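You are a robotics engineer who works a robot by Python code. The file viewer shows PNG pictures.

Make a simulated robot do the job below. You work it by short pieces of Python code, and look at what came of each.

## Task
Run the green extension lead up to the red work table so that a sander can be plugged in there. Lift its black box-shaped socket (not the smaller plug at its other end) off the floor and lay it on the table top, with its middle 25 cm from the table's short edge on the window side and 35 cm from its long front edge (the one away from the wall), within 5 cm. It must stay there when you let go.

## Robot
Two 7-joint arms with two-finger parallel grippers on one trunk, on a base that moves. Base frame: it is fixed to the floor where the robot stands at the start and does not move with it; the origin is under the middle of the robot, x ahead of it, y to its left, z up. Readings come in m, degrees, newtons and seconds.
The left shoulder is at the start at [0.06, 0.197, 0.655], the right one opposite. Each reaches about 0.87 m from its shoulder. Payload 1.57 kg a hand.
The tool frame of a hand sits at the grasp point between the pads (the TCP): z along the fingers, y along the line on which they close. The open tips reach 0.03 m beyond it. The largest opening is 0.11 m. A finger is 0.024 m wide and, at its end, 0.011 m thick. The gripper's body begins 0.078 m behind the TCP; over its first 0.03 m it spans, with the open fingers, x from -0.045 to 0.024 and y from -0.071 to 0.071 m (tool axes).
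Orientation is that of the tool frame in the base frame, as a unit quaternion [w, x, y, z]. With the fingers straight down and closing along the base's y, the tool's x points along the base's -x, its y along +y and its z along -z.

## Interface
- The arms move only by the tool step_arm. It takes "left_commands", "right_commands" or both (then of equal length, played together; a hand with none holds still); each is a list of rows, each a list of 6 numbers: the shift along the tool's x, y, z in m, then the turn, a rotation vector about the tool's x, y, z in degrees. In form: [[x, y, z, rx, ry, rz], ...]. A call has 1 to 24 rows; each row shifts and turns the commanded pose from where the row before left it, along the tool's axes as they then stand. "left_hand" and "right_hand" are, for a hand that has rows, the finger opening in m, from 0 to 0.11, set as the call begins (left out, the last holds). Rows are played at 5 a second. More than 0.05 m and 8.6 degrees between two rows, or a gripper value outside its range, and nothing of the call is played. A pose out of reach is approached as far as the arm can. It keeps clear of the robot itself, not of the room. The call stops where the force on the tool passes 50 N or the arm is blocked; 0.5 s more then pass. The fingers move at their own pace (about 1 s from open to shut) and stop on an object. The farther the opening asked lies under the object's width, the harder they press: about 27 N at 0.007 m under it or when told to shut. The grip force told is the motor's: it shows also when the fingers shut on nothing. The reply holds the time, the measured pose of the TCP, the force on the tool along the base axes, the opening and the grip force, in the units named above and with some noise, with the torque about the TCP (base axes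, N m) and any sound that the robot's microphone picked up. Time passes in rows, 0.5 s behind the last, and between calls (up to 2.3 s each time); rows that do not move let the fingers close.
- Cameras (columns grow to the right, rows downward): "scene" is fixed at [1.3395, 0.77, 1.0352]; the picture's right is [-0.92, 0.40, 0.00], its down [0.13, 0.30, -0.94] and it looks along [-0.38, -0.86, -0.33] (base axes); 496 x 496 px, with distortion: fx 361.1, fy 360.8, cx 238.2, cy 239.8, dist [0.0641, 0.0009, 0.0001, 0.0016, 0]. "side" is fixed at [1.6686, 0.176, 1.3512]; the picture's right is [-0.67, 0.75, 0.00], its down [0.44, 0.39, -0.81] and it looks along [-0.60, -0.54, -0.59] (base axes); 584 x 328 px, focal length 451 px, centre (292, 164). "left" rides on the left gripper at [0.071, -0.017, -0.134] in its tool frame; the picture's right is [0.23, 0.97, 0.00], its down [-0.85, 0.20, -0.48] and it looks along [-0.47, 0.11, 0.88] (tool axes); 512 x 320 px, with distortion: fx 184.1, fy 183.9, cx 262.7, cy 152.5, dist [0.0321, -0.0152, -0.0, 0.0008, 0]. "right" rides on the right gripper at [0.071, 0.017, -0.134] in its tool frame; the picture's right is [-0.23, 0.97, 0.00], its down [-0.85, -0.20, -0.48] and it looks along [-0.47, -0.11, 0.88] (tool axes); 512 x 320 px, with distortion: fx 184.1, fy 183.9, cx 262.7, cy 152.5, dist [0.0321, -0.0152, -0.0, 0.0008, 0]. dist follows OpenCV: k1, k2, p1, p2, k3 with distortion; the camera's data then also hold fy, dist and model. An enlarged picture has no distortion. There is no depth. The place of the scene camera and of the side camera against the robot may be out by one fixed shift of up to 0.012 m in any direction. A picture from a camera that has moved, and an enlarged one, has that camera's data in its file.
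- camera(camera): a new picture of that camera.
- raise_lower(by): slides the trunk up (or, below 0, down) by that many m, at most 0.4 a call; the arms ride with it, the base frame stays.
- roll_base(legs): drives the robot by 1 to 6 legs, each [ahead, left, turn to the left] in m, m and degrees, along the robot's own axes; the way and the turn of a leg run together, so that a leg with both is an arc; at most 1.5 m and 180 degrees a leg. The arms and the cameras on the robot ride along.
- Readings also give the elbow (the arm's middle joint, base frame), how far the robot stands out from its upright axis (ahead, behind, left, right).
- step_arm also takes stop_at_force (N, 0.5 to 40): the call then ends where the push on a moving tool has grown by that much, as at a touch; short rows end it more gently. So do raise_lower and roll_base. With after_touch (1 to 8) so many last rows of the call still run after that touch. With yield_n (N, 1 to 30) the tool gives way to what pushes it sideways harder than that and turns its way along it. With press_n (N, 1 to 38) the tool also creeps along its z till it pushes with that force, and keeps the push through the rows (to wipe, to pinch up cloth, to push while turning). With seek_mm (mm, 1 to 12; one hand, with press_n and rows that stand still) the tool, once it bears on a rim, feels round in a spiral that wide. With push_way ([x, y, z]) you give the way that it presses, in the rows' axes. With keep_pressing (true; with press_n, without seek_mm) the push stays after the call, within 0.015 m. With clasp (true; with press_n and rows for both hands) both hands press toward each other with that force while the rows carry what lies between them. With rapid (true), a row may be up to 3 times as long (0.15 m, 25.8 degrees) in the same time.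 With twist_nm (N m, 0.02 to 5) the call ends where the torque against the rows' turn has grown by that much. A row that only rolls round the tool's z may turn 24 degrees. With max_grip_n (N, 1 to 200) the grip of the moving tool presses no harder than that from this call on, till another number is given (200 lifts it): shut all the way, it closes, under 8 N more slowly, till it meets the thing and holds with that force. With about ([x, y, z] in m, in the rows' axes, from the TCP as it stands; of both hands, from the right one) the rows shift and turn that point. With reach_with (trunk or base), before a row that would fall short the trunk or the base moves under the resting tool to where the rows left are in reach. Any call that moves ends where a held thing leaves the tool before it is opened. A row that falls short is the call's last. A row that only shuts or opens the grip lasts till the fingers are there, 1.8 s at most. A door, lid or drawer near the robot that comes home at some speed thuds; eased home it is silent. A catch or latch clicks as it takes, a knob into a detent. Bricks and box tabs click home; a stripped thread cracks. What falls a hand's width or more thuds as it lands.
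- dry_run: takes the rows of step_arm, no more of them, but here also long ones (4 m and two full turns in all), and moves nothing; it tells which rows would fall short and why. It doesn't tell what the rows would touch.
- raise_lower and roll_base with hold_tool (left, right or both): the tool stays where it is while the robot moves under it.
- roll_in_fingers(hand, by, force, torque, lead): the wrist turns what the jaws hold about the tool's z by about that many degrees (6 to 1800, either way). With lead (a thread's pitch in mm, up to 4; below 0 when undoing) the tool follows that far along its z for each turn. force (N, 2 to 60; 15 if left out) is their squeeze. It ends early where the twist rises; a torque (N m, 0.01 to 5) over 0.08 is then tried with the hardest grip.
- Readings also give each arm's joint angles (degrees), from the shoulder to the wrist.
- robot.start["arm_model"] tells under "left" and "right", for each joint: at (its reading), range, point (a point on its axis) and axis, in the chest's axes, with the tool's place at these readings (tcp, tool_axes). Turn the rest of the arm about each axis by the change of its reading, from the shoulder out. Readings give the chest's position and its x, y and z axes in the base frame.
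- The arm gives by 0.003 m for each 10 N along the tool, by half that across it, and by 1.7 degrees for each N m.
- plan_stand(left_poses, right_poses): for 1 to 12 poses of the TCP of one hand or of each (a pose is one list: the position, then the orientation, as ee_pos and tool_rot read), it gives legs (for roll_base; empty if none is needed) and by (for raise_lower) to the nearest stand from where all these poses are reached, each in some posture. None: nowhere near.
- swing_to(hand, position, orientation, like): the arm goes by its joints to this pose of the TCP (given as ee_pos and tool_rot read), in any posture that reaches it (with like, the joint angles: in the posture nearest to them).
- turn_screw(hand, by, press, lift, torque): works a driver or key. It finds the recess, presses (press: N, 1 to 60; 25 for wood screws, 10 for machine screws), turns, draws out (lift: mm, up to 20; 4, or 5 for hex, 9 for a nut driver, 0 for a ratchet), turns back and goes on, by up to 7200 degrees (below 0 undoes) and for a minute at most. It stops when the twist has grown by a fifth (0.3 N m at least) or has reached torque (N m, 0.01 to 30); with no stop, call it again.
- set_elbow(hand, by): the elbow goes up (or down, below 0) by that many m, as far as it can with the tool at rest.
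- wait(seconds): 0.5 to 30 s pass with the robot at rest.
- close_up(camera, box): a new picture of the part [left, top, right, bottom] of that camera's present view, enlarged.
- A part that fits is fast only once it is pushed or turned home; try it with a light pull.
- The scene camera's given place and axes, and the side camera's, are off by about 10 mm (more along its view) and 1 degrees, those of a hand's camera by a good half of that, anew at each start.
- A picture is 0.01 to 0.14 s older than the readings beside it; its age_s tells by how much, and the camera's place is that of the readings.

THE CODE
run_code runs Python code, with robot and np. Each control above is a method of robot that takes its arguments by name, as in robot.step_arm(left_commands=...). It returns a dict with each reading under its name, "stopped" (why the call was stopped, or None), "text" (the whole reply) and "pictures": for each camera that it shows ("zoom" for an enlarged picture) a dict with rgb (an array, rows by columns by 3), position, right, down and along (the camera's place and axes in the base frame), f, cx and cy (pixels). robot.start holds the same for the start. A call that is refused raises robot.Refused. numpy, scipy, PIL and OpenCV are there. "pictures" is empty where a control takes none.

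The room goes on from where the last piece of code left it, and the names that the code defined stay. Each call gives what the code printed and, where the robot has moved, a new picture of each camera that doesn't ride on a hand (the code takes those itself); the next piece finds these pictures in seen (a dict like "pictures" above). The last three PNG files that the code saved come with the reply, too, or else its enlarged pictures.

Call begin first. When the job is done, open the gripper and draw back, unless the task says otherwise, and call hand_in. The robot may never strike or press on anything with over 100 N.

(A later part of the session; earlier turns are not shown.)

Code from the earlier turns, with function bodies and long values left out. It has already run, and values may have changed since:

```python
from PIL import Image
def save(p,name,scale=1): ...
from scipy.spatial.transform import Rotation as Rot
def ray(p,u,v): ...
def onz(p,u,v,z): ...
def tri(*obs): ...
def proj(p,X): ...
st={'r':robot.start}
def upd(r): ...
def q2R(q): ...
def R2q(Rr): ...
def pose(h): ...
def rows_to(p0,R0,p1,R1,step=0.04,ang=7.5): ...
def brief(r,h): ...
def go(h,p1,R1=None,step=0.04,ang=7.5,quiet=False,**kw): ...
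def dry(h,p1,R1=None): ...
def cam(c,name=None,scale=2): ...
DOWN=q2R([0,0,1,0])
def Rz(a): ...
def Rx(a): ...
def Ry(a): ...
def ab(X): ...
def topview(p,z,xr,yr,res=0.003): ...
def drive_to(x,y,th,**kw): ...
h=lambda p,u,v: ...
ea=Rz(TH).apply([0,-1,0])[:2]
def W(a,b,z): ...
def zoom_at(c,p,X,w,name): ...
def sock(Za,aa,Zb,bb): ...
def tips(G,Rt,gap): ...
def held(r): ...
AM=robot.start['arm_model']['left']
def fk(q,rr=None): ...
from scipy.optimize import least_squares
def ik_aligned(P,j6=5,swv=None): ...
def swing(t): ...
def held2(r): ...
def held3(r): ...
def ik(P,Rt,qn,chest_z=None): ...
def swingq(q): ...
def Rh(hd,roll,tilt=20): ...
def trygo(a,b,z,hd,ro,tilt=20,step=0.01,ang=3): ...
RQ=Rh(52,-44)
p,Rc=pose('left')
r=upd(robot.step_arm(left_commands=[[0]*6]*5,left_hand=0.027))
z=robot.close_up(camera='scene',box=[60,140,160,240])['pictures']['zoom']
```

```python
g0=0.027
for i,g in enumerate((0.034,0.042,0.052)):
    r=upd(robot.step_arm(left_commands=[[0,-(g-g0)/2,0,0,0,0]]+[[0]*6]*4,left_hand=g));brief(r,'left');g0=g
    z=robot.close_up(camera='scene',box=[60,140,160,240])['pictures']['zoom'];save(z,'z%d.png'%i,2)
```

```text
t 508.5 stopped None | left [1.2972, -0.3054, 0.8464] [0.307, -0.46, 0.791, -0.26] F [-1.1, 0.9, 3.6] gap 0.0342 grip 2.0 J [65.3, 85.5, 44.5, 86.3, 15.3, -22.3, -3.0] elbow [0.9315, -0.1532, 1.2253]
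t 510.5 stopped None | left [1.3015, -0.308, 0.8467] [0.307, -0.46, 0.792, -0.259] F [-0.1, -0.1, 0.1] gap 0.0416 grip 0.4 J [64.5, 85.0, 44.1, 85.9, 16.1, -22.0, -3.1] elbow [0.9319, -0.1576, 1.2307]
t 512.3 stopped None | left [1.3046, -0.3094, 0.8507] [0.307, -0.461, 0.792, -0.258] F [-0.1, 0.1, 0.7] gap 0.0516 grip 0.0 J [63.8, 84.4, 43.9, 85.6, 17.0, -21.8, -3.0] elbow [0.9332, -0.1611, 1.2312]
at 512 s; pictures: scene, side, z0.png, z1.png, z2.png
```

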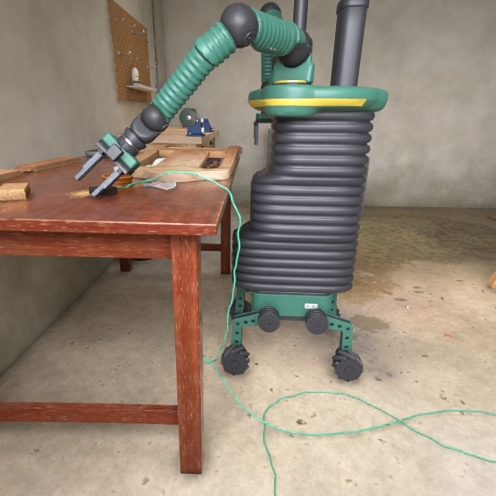

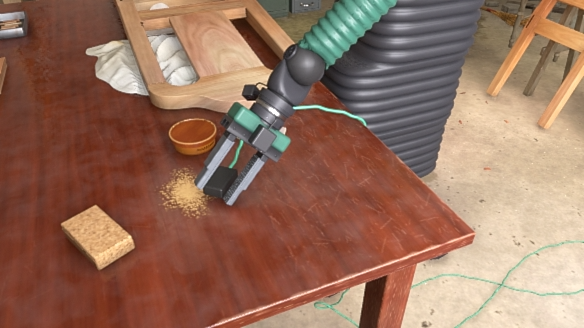

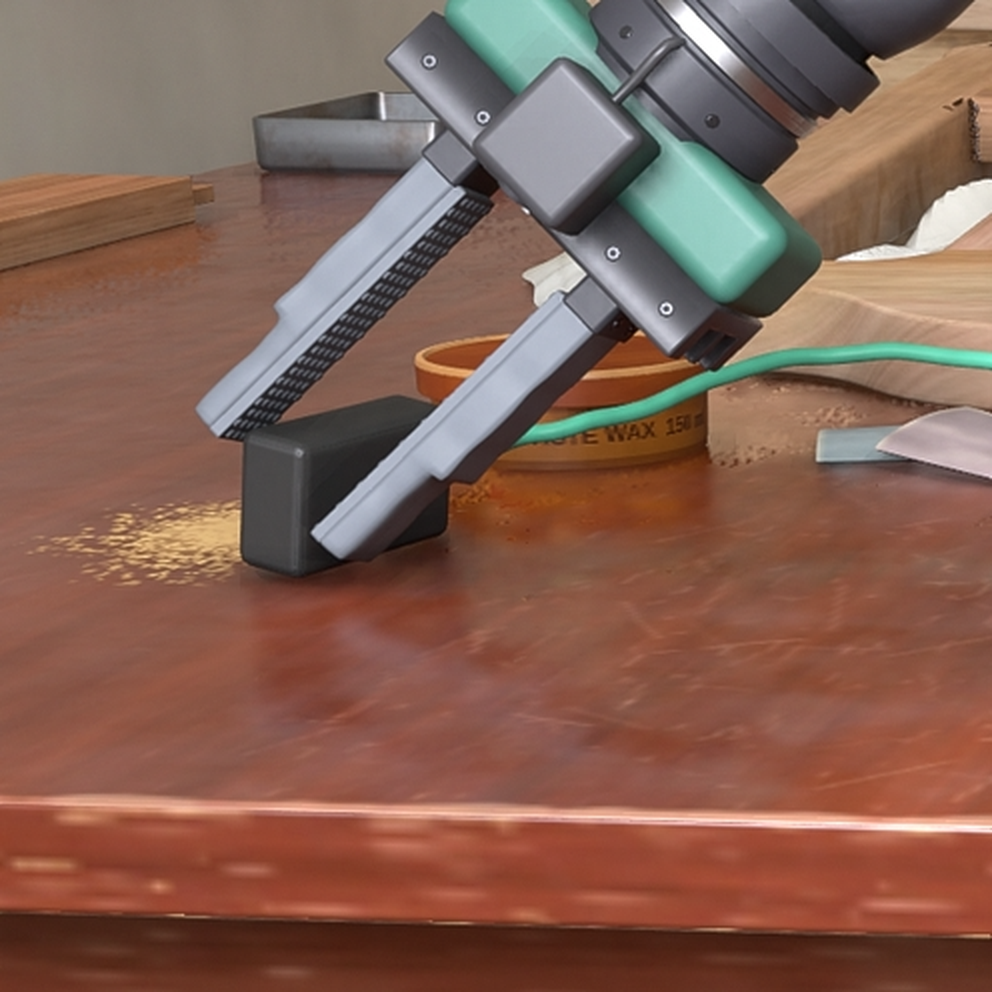

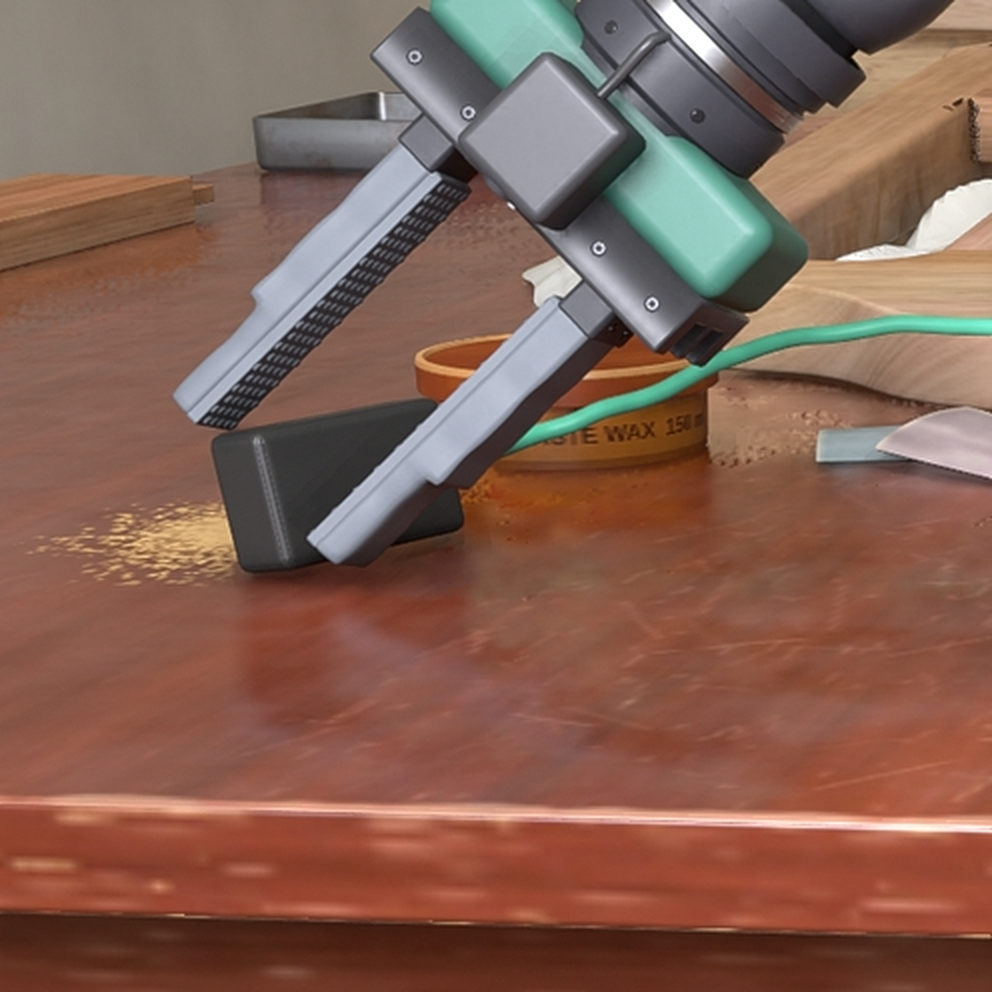

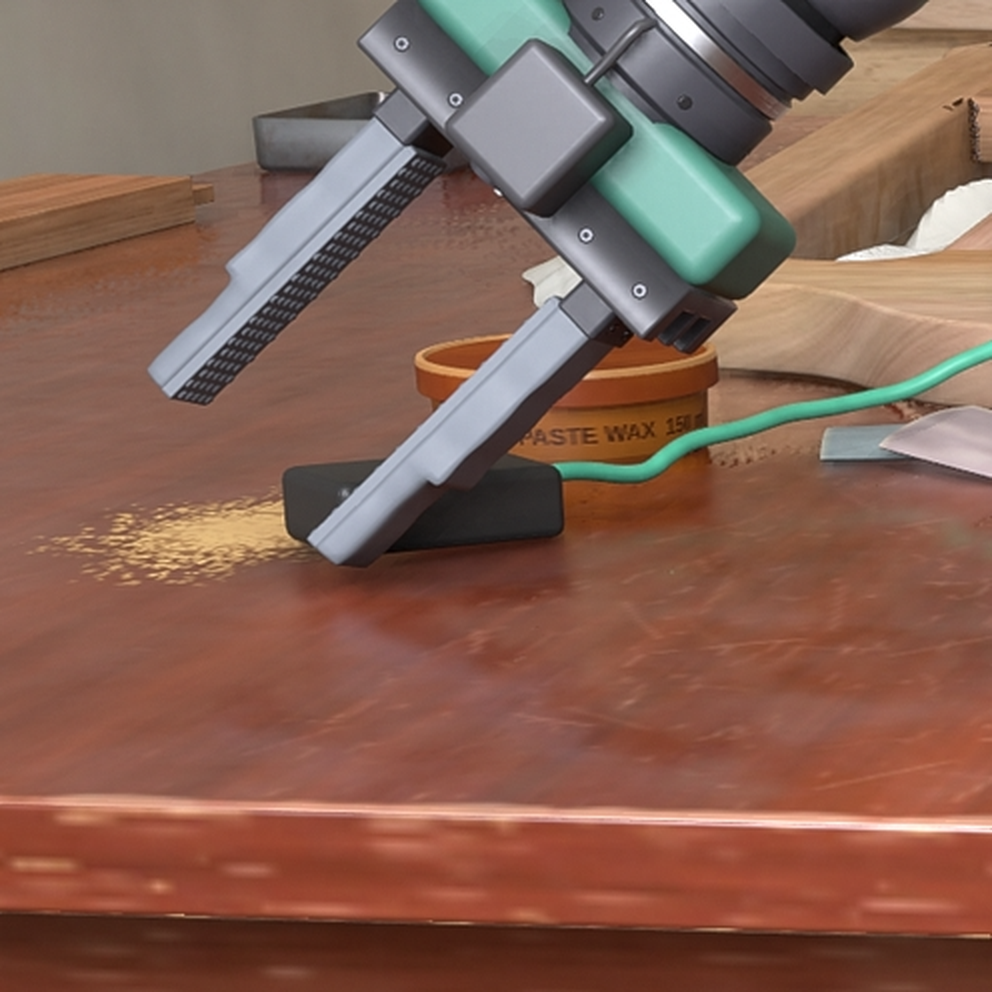

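```python
p,Rc=pose('left')
r=go('left',p+np.r_[-0.012*ea,0.01],Rc,step=0.004)
r=go('left',p+np.r_[-0.012*ea,0.07],Rc,step=0.012)
r=go('left',W(0.25,0.34,0.91),Rh(25,0,15),step=0.012,ang=4,left_hand=0.065)
r=upd(robot.wait(seconds=1))
La=cam('left','l.png');Za=zoom_at('left',La,W(0.27,0.34,0.81),200,'z.png')
z=robot.close_up(camera='scene',box=[150,280,366,496])['pictures']['zoom'];save(z,'z2.png',2)
```

```text
t 514.9 stopped None | left [1.3096, -0.3002, 0.8601] [0.306, -0.46, 0.792, -0.259] F [0.7, 0.2, -0.6] gap 0.0516 grip 0.2 J [64.1, 82.7, 43.2, 84.9, 18.1, -19.6, -3.1] elbow [0.9331, -0.1584, 1.2368]
t 516.5 stopped None | left [1.3077, -0.2982, 0.9198] [0.307, -0.461, 0.792, -0.257] F [0.5, -0.6, -1.1] gap 0.0516 grip 0.1 J [64.7, 72.7, 43.1, 91.1, 26.2, -18.2, -4.8] elbow [0.9234, -0.159, 1.295]
t 519.8 stopped None | left [1.2834, -0.3107, 0.9097] [0.129, -0.214, 0.968, 0.027] F [0.7, -0.7, 0.2] gap 0.0649 grip 0.1 J [11.5, 67.8, -25.8, 66.9, 27.5, 36.9, 11.2] elbow [0.9658, -0.3926, 1.316]
at 521 s; pictures: scene, side, l.png, z.png, z2.png
```

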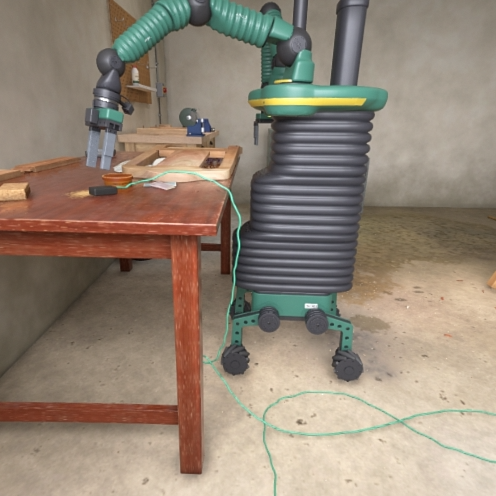

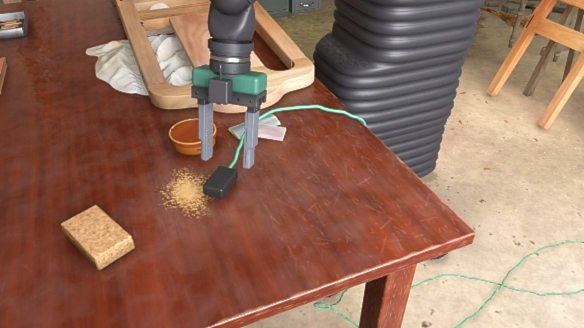

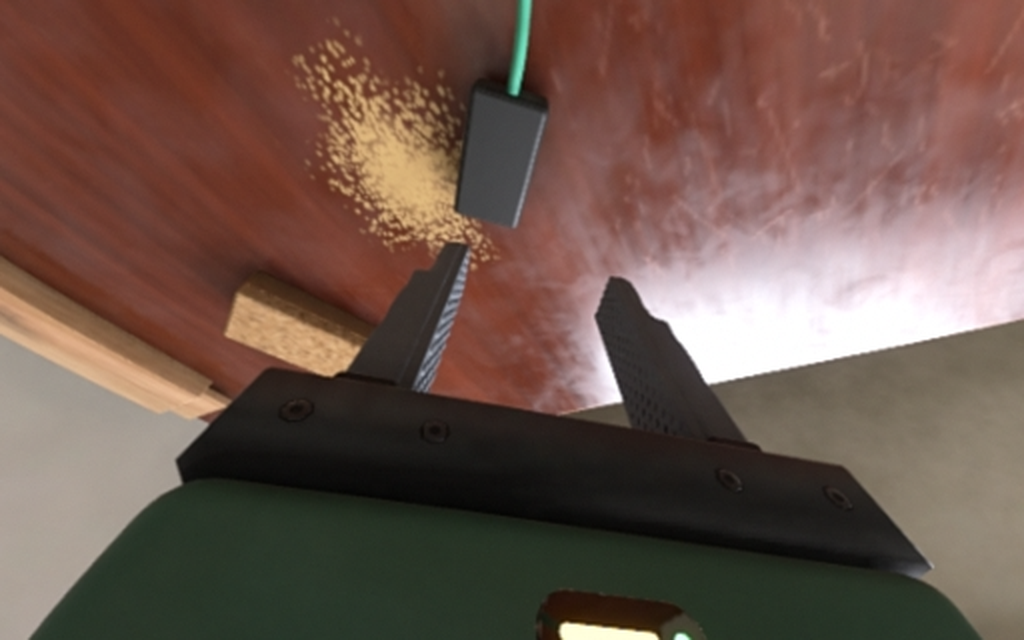

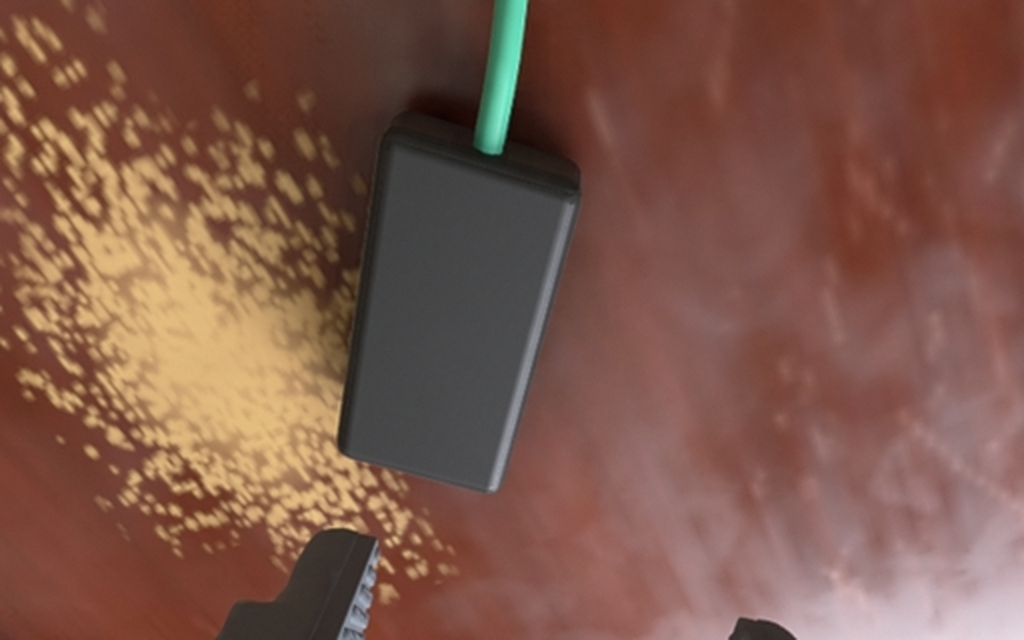

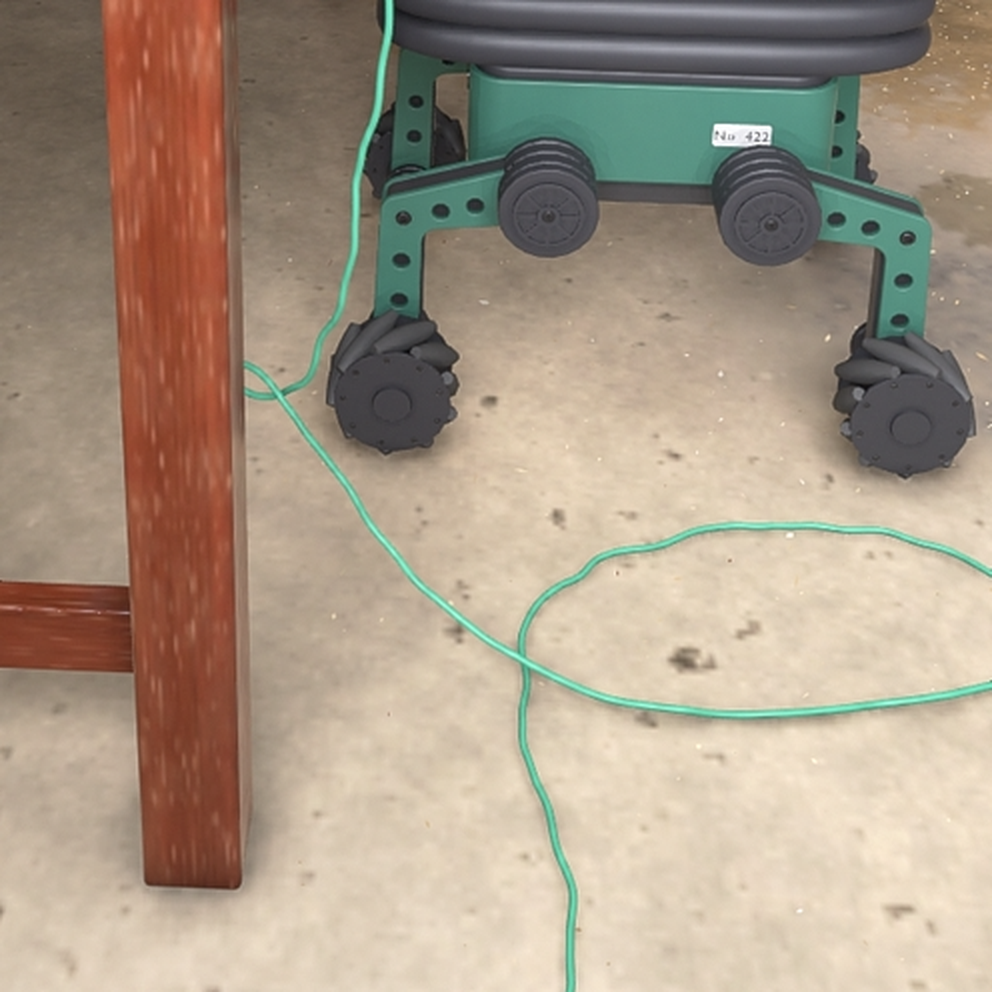

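```python
import inspect
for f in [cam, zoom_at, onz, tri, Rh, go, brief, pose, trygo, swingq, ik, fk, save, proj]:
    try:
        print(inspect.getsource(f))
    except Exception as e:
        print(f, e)
pts=[(383,133),(581,192),(496,494),(337,453)]
P=[onz(Za,u/2,v/2,0.822) for u,v in pts]
for p in P: print(np.round(ab(p),4))
print(np.round(ab(np.mean(P,0)),4))
Lb=cam('left','Lb')
```

```text
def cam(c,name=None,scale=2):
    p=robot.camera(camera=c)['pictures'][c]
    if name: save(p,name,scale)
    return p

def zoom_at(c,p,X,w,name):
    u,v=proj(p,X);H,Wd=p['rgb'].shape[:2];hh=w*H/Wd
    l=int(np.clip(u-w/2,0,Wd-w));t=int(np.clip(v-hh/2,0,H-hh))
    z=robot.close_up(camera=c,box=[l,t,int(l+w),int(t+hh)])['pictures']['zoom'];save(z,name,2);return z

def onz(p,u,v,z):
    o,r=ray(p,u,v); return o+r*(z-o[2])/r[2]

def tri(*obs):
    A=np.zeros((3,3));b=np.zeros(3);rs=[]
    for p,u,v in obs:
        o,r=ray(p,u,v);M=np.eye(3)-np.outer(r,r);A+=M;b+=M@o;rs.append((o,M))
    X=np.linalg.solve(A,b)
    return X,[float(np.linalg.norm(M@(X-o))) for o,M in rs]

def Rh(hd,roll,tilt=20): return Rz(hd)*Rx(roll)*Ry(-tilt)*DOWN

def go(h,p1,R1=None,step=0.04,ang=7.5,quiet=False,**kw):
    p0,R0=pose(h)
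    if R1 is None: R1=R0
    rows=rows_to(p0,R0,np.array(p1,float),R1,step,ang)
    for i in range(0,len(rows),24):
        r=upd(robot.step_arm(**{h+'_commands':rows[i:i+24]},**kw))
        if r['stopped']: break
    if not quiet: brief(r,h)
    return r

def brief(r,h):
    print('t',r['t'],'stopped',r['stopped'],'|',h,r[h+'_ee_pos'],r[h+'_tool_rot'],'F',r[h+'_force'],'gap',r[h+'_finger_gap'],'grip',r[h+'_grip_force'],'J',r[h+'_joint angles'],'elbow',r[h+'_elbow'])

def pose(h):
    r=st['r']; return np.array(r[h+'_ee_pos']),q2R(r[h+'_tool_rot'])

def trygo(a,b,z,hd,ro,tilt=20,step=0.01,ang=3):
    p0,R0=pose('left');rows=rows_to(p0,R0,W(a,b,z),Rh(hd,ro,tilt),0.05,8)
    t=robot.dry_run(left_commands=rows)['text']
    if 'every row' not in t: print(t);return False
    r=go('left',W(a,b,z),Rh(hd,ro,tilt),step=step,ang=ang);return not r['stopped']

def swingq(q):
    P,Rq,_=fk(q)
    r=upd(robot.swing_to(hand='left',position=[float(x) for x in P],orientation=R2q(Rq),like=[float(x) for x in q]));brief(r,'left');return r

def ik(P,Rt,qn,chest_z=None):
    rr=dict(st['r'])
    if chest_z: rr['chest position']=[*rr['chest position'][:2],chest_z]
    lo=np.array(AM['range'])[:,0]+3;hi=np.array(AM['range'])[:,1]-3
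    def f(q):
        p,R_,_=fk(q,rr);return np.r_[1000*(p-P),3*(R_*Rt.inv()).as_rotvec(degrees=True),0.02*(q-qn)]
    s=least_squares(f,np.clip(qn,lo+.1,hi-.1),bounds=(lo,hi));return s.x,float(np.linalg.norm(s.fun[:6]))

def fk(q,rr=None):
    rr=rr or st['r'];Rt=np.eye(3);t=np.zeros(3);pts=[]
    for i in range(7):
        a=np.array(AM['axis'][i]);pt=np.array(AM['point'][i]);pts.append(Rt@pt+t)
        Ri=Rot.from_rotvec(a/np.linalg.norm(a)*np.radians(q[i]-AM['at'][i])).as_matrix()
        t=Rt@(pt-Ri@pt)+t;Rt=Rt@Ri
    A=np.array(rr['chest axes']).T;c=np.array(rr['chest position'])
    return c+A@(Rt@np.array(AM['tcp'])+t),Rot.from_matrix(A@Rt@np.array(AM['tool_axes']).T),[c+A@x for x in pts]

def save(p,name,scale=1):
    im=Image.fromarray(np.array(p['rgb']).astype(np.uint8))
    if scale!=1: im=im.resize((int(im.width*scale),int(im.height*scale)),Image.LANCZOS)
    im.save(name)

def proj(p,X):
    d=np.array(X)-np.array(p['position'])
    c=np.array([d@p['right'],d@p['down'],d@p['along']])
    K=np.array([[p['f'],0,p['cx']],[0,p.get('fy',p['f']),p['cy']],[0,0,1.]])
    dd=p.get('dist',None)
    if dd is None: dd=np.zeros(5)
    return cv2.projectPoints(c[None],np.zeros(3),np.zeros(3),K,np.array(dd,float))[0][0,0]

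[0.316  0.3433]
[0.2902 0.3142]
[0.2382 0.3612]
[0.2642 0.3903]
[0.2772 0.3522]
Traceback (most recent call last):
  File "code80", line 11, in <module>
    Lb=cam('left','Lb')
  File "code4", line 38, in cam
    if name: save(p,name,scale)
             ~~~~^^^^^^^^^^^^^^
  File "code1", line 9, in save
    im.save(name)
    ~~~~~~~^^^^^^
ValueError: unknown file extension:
at 521 s; pictures: none, as the robot has not moved
```

```python
Lb=cam('left','Lb.png')
S=cam('scene');Sd=cam('side')
z1=zoom_at('scene',S,W(0.27,0.25,0.82),160,'z1.png')
z2=zoom_at('side',Sd,W(0.27,0.25,0.82),200,'z2.png')
```

```text
at 521 s; pictures: Lb.png, z1.png, z2.png
```

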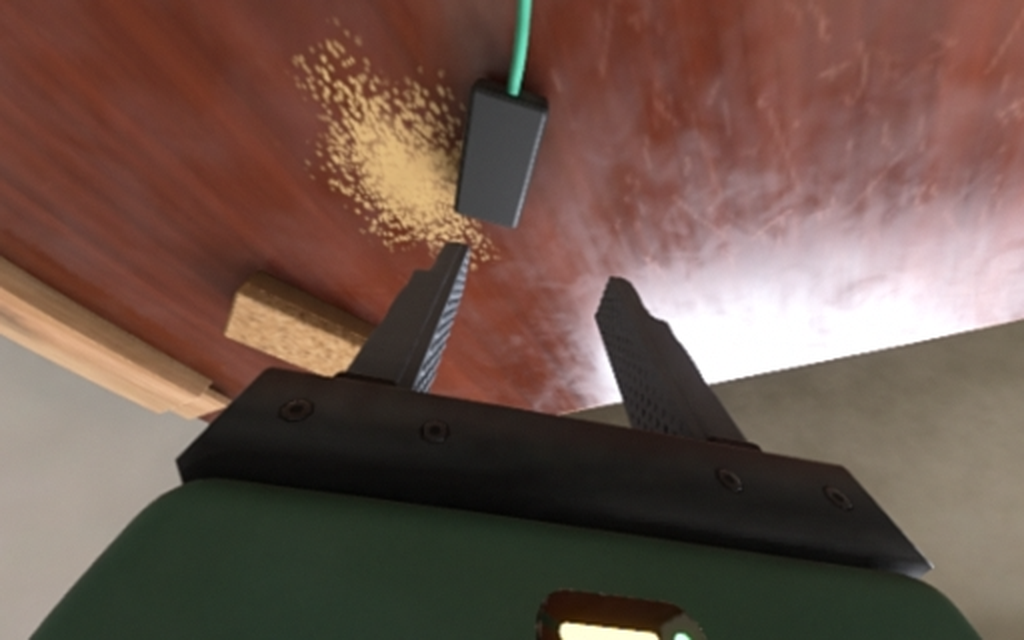

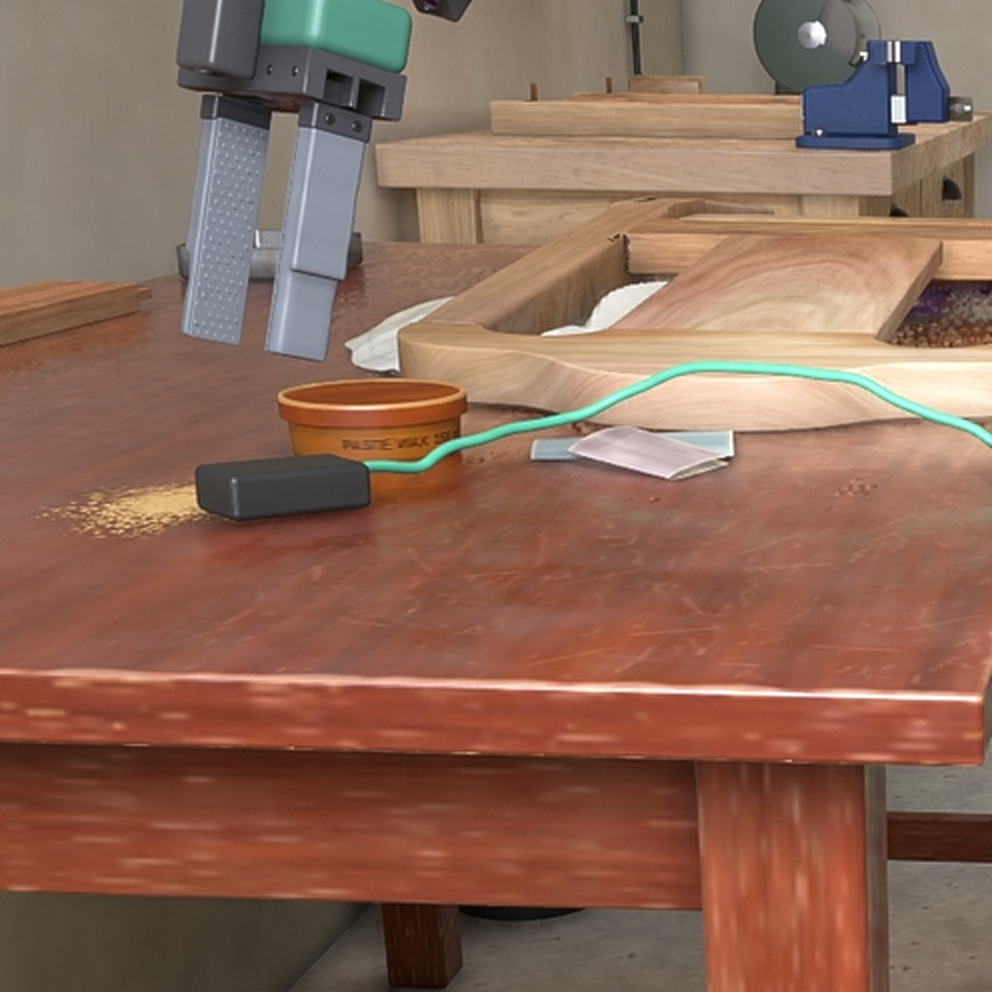

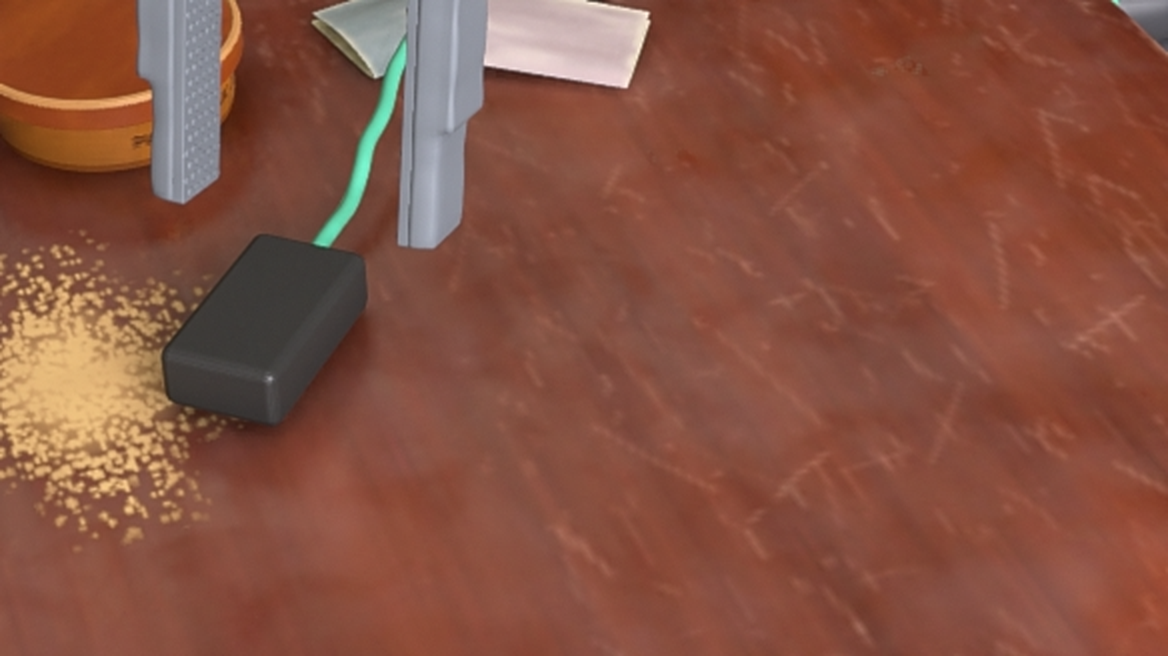

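```python
r=upd(robot.wait(seconds=0.5))
print(r['text'])
T=[]
for i in range(8):
    r=upd(robot.wait(seconds=0.5));T.append(r['left_torque']+r['right_torque'] if isinstance(r['left_torque'],list) else np.r_[r['left_torque'],r['right_torque']])
T=np.array(T);print(T.mean(0),T.std(0))
print(AM['range']);print(robot.start['arm_model']['right']['range'])
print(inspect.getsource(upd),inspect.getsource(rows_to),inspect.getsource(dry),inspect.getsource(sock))
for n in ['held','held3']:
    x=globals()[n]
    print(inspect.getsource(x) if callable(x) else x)
```

```text
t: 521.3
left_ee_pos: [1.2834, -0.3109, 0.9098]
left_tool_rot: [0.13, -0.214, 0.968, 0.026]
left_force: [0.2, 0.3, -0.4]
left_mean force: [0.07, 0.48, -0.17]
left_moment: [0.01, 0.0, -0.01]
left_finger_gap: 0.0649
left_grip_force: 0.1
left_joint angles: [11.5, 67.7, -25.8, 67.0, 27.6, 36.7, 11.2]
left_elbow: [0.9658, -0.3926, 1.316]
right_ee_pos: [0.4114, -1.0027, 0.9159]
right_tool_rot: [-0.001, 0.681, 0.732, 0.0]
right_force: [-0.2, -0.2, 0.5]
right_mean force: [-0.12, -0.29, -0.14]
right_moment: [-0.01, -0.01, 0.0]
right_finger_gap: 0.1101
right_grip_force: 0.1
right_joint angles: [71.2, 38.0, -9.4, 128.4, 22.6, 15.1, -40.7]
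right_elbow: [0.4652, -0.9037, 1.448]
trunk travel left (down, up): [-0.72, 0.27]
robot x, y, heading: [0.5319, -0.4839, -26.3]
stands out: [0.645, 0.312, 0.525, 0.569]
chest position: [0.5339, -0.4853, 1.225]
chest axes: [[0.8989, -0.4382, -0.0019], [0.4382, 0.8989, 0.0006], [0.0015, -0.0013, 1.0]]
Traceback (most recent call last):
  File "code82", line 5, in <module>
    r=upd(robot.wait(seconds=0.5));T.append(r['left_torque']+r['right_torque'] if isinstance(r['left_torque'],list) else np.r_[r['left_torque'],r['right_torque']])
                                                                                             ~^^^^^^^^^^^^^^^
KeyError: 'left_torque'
at 522 s; pictures: scene, side
```

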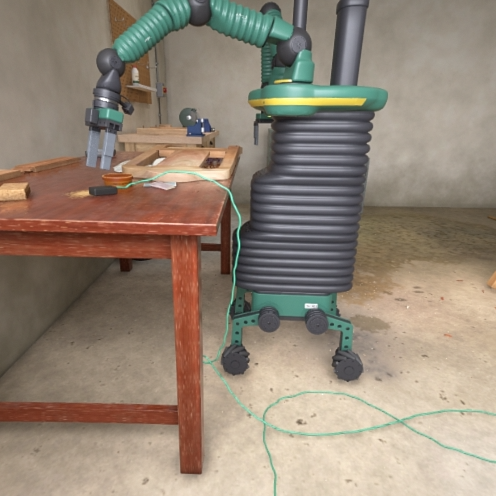

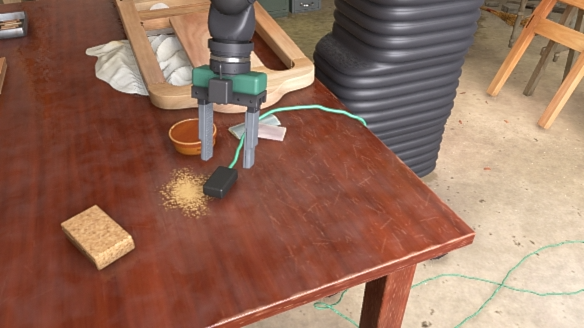

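```python
print(AM['range']);AMR=robot.start['arm_model']['right'];print(AMR['range'])
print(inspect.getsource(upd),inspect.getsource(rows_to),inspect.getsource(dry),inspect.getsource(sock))
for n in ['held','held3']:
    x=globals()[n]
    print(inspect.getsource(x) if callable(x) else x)
AMS={'left':AM,'right':AMR}
def fk2(h,q,cz=None):
    M=AMS[h];rr=st['r'];Rt=np.eye(3);t=np.zeros(3);pts=[]
    for i in range(7):
        a=np.array(M['axis'][i]);pt=np.array(M['point'][i]);pts.append(Rt@pt+t)
        Ri=Rot.from_rotvec(a/np.linalg.norm(a)*np.radians(q[i]-M['at'][i])).as_matrix()
        t=Rt@(pt-Ri@pt)+t;Rt=Rt@Ri
    A=np.array(rr['chest axes']).T;c=np.array(rr['chest position'],float)
    if cz: c[2]=cz
    return c+A@(Rt@np.array(M['tcp'])+t),Rot.from_matrix(A@Rt@np.array(M['tool_axes']).T),[c+A@x for x in pts]
def ik2(h,P,Rt,qn,cz=None,w=0.02):
    M=AMS[h];lo=np.array(M['range'])[:,0]+3;hi=np.array(M['range'])[:,1]-3
    def f(q):
        p,R_,_=fk2(h,q,cz);return np.r_[1000*(p-P),3*(R_*Rt.inv()).as_rotvec(degrees=True),w*(q-qn)]
    s=least_squares(f,np.clip(qn,lo+.1,hi-.1),bounds=(lo,hi));return s.x,float(np.linalg.norm(s.fun[:6]))
qr=np.array(st['r']['right_joint angles']);p,R_,pts=fk2('right',qr);print(p,st['r']['right_ee_pos'])
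for x in pts: print(np.round(ab(x),3),round(x[2],3))
ql=np.array(st['r']['left_joint angles']);p,R_,pts=fk2('left',ql);print(p,st['r']['left_ee_pos'])
for x in pts: print(np.round(ab(x),3),round(x[2],3))
```

```text
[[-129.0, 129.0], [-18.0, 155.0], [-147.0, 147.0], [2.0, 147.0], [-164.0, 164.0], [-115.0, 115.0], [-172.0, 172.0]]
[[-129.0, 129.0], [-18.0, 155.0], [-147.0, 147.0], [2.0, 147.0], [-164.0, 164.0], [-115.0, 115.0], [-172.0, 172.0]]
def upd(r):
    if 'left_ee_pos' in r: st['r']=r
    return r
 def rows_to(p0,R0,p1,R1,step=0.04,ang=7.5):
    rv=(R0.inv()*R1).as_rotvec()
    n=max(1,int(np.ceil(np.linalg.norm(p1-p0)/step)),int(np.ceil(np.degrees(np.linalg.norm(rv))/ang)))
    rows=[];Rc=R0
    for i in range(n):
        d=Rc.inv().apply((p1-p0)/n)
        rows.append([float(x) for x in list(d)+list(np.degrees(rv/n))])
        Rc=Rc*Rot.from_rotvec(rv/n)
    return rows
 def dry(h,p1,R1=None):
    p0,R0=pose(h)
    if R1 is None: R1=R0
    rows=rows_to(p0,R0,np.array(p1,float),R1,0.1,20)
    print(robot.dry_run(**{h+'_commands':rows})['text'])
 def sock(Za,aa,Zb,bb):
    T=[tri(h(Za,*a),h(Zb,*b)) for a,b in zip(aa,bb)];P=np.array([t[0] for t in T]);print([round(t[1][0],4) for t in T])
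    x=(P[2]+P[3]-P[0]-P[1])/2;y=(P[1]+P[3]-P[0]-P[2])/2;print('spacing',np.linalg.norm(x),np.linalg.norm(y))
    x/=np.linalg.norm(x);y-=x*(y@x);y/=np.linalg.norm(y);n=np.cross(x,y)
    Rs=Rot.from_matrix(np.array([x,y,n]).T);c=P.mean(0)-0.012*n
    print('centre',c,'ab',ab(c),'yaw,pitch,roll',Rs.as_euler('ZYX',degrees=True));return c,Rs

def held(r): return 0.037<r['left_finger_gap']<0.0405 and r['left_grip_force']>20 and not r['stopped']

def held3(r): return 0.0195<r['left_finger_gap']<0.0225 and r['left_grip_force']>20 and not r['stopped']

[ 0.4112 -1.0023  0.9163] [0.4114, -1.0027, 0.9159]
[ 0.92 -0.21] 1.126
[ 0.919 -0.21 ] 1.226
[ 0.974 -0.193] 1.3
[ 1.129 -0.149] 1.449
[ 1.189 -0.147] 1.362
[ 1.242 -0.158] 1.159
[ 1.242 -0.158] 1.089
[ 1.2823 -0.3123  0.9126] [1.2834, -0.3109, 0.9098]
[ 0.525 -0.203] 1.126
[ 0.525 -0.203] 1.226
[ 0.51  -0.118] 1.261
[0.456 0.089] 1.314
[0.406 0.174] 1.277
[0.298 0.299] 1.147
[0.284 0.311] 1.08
at 522 s; pictures: none, as the robot has not moved
```

```python
def RS(hd,pitch,roll=0): return Rz(hd)*Ry(-pitch)*Rx(roll)
GL=Ry(-20)*DOWN; oL=np.array([-0.010,0,0.024])
GR=Rot.from_matrix(np.array([[0,-1,0],[0,0,1],[-1,0,0]]).T.astype(float))  # tool x=-y_s, y=z_s, z=-x_s
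print(np.linalg.det(GR.as_matrix()),GR.apply([0,0,1]),GR.apply([0,1,0]))
oR=np.array([0.035,0,0])
import itertools,time
t0=time.time()
ql0=np.array([11.5,67.7,-25.8,67,27.6,36.7,-80]);qr0=np.array([0,60,0,60,0,40,0.])
for hd,pitch,a,cz in itertools.product([-115,-90,-65],[0,30,60],[0.38],[1.25,1.45]):
    c=W(a,0.12,1.12);Rs=RS(hd,pitch)
    ql,el=ik2('left',c+Rs.apply(oL),Rs*GL,ql0,cz)
    best=None
    for ro in (0,180):
        qr,er=ik2('right',c+Rs.apply(oR),Rs*Rx(ro)*GR,qr0,cz)
        if best is None or er<best[1]-0.5: best=(qr,er,ro)
    qr,er,ro=best
    pl=fk2('left',ql,cz)[2];pr=fk2('right',qr,cz)[2]
    print(hd,pitch,a,cz,'L',np.round(ql).astype(int),round(el,1),'elb',np.round(ab(pl[3]),2),round(pl[3][2],2),'| R',ro,np.round(qr).astype(int),round(er,1),'elb',np.round(ab(pr[3]),2),round(pr[3][2],2))
print(time.time()-t0)
```

```text
1.0 [-1.  0.  0.] [0. 0. 1.]
-115 0 0.38 1.25 L [  22   20  -19  109   23   67 -141] 0.0 elb [ 0.47 -0.08] 1.53 | R 0 [-11  64  35 103 112  55 -87] 0.1 elb [0.85 0.07] 1.36
-115 0 0.38 1.45 L [  41   46    4  111   21   37 -146] 0.0 elb [ 0.37 -0.01] 1.64 | R 0 [ 10 132  79  75  10  23 -52] 0.0 elb [0.93 0.02] 1.24
-115 30 0.38 1.25 L [  44   39   -6   93   34   91 -152] 0.0 elb [ 0.37 -0.04] 1.47 | R 0 [  1  59  63 102  15   4  11] 0.0 elb [0.9  0.07] 1.4
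-115 30 0.38 1.45 L [  52   66    4   85   29   72 -157] 0.0 elb [ 0.3  -0.01] 1.55 | R 0 [-30  70  17  91 114  37 -77] 0.1 elb [0.76 0.05] 1.53
-115 60 0.38 1.25 L [  58   61    8   77   37  110 -150] 0.0 elb [ 0.29 -0.04] 1.37 | R 0 [-42  41  15  77  13  41  42] 0.0 elb [ 0.76 -0.04] 1.46
-115 60 0.38 1.45 L [  56   95    7   48   34  107 -154] 0.0 elb [ 0.28 -0.02] 1.39 | R 0 [-41  62  16  78  19  20  29] 0.0 elb [0.72 0.01] 1.57
-90 0 0.38 1.25 L [  19   14  -24  117   29   59 -124] 0.0 elb [ 0.48 -0.1 ] 1.54 | R 0 [ -2  88  62  70  34  52 -33] 0.0 elb [0.88 0.1 ] 1.25
-90 0 0.38 1.45 L [  48   43    9  120   31   26 -134] 0.0 elb [ 0.36 -0.04] 1.65 | R 0 [-28 118  49  14  43  78 -37] 1.3 elb [0.78 0.01] 1.29
-90 30 0.38 1.25 L [  43   30  -15  111   49   80 -149] 0.0 elb [ 0.39 -0.07] 1.5 | R 0 [-12  62  47  74  27  46  -9] 0.0 elb [0.84 0.07] 1.38
-90 30 0.38 1.45 L [  62   60    8  104   44   55 -159] 0.0 elb [ 0.28 -0.06] 1.58 | R 0 [-15  89  46  61  21  41 -23] 0.0 elb [0.82 0.09] 1.43
-90 60 0.38 1.25 L [  64   50    2  101   52   96 -157] 0.0 elb [ 0.29 -0.08] 1.42 | R 0 [-37  52  22  57  11  61  19] 0.0 elb [ 0.75 -0.  ] 1.42
-90 60 0.38 1.45 L [  71   85   11   79   42   84 -160] 0.0 elb [ 0.23 -0.09] 1.45 | R 0 [-37  72  23  59  10  42   9] 0.0 elb [0.73 0.03] 1.52
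-65 0 0.38 1.25 L [  14    8  -27  126   32   49 -102] 0.0 elb [ 0.49 -0.14] 1.55 | R 0 [-30  97  43  13  43  95 -16] 23.9 elb [0.75 0.05] 1.19
-65 0 0.38 1.45 L [  61   42   23  128   26   10 -109] 0.0 elb [ 0.33 -0.08] 1.66 | R 0 [-30 112  34  13  47  84 -33] 62.1 elb [0.77 0.02] 1.31
-65 30 0.38 1.25 L [  36   20  -27  130   65   69 -148] 0.0 elb [ 0.43 -0.1 ] 1.53 | R 0 [-34  84  31  13  28  93  -9] 10.6 elb [0.73 0.04] 1.26
-65 30 0.38 1.45 L [  80   58   20  123   64   35 -169] 0.1 elb [ 0.25 -0.14] 1.59 | R 0 [-35 101  29  13  28  79 -24] 26.7 elb [0.74 0.03] 1.36
-65 60 0.38 1.25 L [  64   42   -7  125   71   88 -169] 0.0 elb [ 0.31 -0.1 ] 1.46 | R 0 [-45  74  18  13  13  92   0] 7.2 elb [0.7 0. ] 1.31
-65 60 0.38 1.45 L [  93   83   22  103   48   59 -169] 0.0 elb [ 0.21 -0.2 ] 1.45 | R 0 [-45  92  18  13  12  77  -9] 5.4 elb [0.7  0.01] 1.41
23.45688223838806
at 522 s; pictures: none, as the robot has not moved
```

```python
c0=np.mean(P,0);c0[2]=0.811
d=(P[2]+P[3]-P[0]-P[1]);hd0=np.degrees(np.arctan2(d[1],d[0]));print(hd0,ab(c0))
Rs=RS(hd0,0);Rl=Rs*GL
pg=c0+Rs.apply(oL)+Rl.apply([0,-0.002,0])
r=go('left',pg+Rl.apply([0,0,-0.035]),Rl,step=0.01,ang=3,left_hand=0.06)
La=cam('left','La.png');Za=zoom_at('left',La,c0,150,'Za.png')
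from PIL import ImageDraw
def overlay(p,c,Rs,name,scale=2):
    im=Image.fromarray(np.array(p['rgb']).astype(np.uint8));im=im.resize((im.width*scale,im.height*scale),Image.LANCZOS);D=ImageDraw.Draw(im)
    for z in (-0.011,0.011):
        q=[tuple(scale*proj(p,c+Rs.apply([x,y,z]))) for x,y in [(-.035,-.02),(.035,-.02),(.035,.02),(-.035,.02),(-.035,-.02)]]
        D.line(q,fill=(255,255,0) if z>0 else (0,255,255),width=1)
    im.save(name)
overlay(Za,c0,Rs,'Za.png')
```

```text
22.932082689035497 [0.2772 0.3522]
t 524.1 stopped None | left [1.2606, -0.3526, 0.8682] [0.167, -0.198, 0.965, 0.034] F [-0.7, -0.5, 0.1] gap 0.0599 grip 0.2 J [5.0, 68.5, -24.3, 77.1, 28.8, 22.3, 12.7] elbow [0.9559, -0.4298, 1.3097]
at 524 s; pictures: scene, side, La.png, Za.png
```

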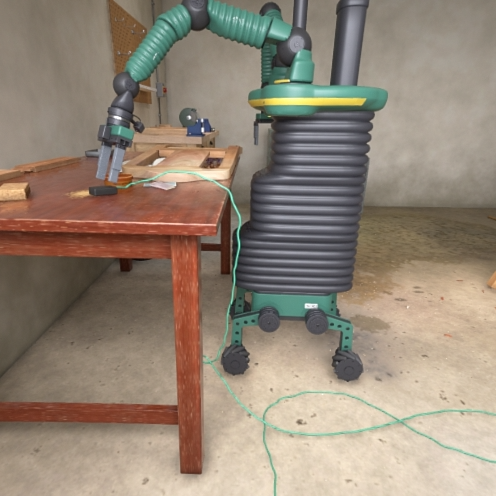

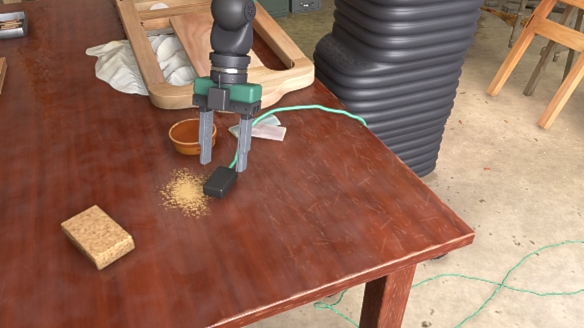

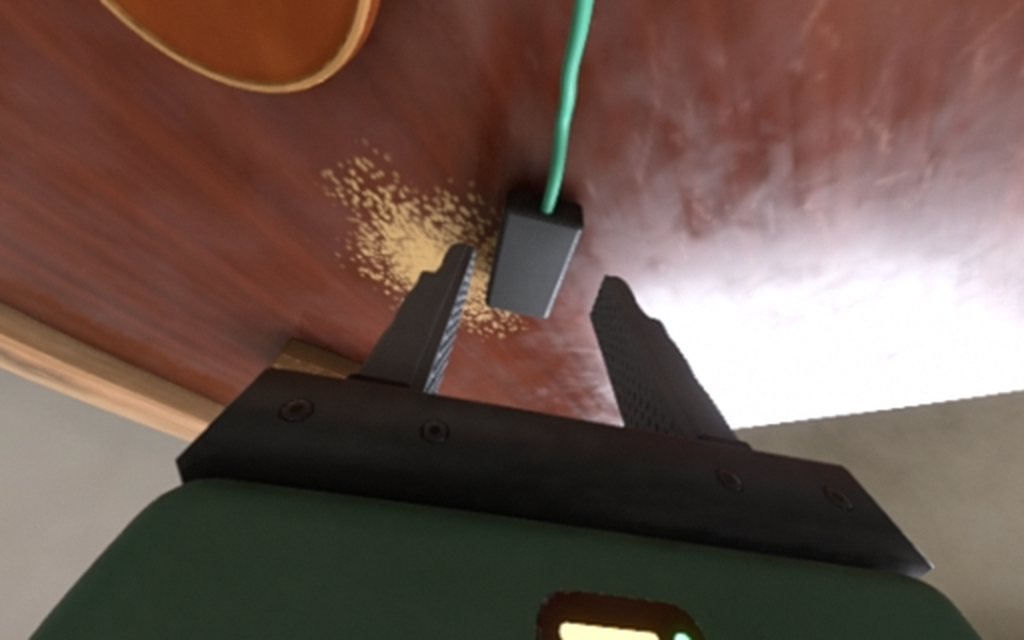

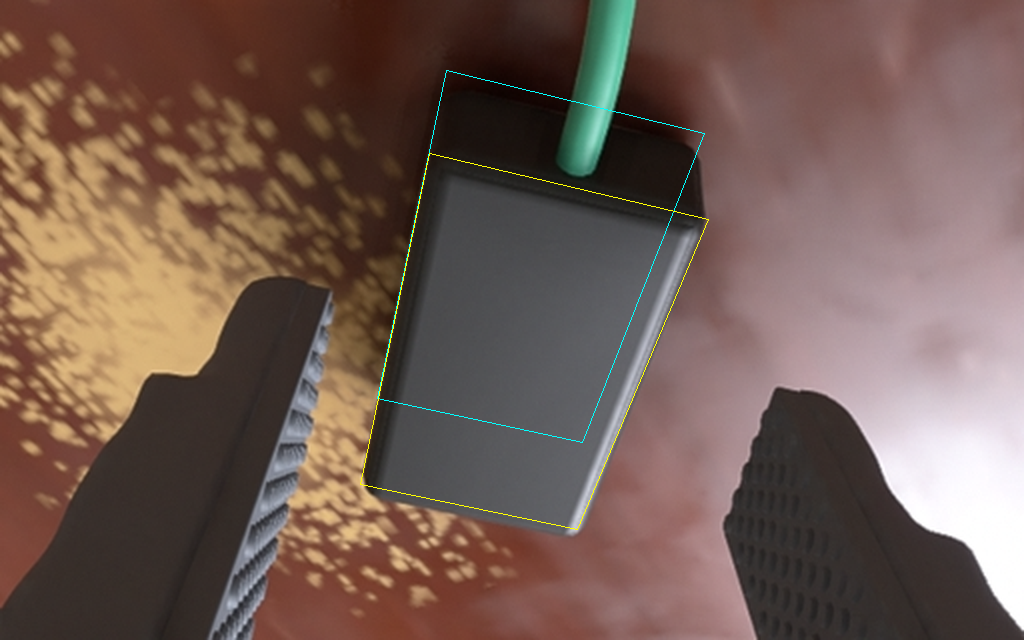

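```python
c0=c0+Rs.apply([0.002,0,0]);pg=c0+Rs.apply(oL)+Rl.apply([0,-0.001,0])
r=go('left',pg,Rl,step=0.006,ang=3,stop_at_force=6)
if not r['stopped']:
    r=upd(robot.step_arm(left_commands=[[0]*6]*6,left_hand=0.0));brief(r,'left');print(held(r))
La=cam('left');Za=zoom_at('left',La,c0,150,'Za.png');overlay(Za,c0,Rs,'Za.png')
Sd=cam('side');z2=zoom_at('side',Sd,c0,110,'z2.png')
```

```text
t 526.0 stopped None | left [1.2739, -0.3447, 0.8354] [0.168, -0.195, 0.966, 0.035] F [0.2, -0.4, 0.1] gap 0.0599 grip 0.0 J [7.4, 75.3, -23.7, 69.1, 28.7, 23.1, 13.1] elbow [0.9685, -0.4157, 1.274]
t 527.5 stopped None | left [1.2754, -0.3442, 0.8353] [0.172, -0.193, 0.965, 0.036] F [0.5, 0.5, 2.3] gap 0.0391 grip 26.9 J [7.0, 75.1, -23.9, 69.9, 28.8, 22.1, 13.2] elbow [0.9729, -0.4201, 1.2725]
True
at 528 s; pictures: scene, side, Za.png, z2.png
```

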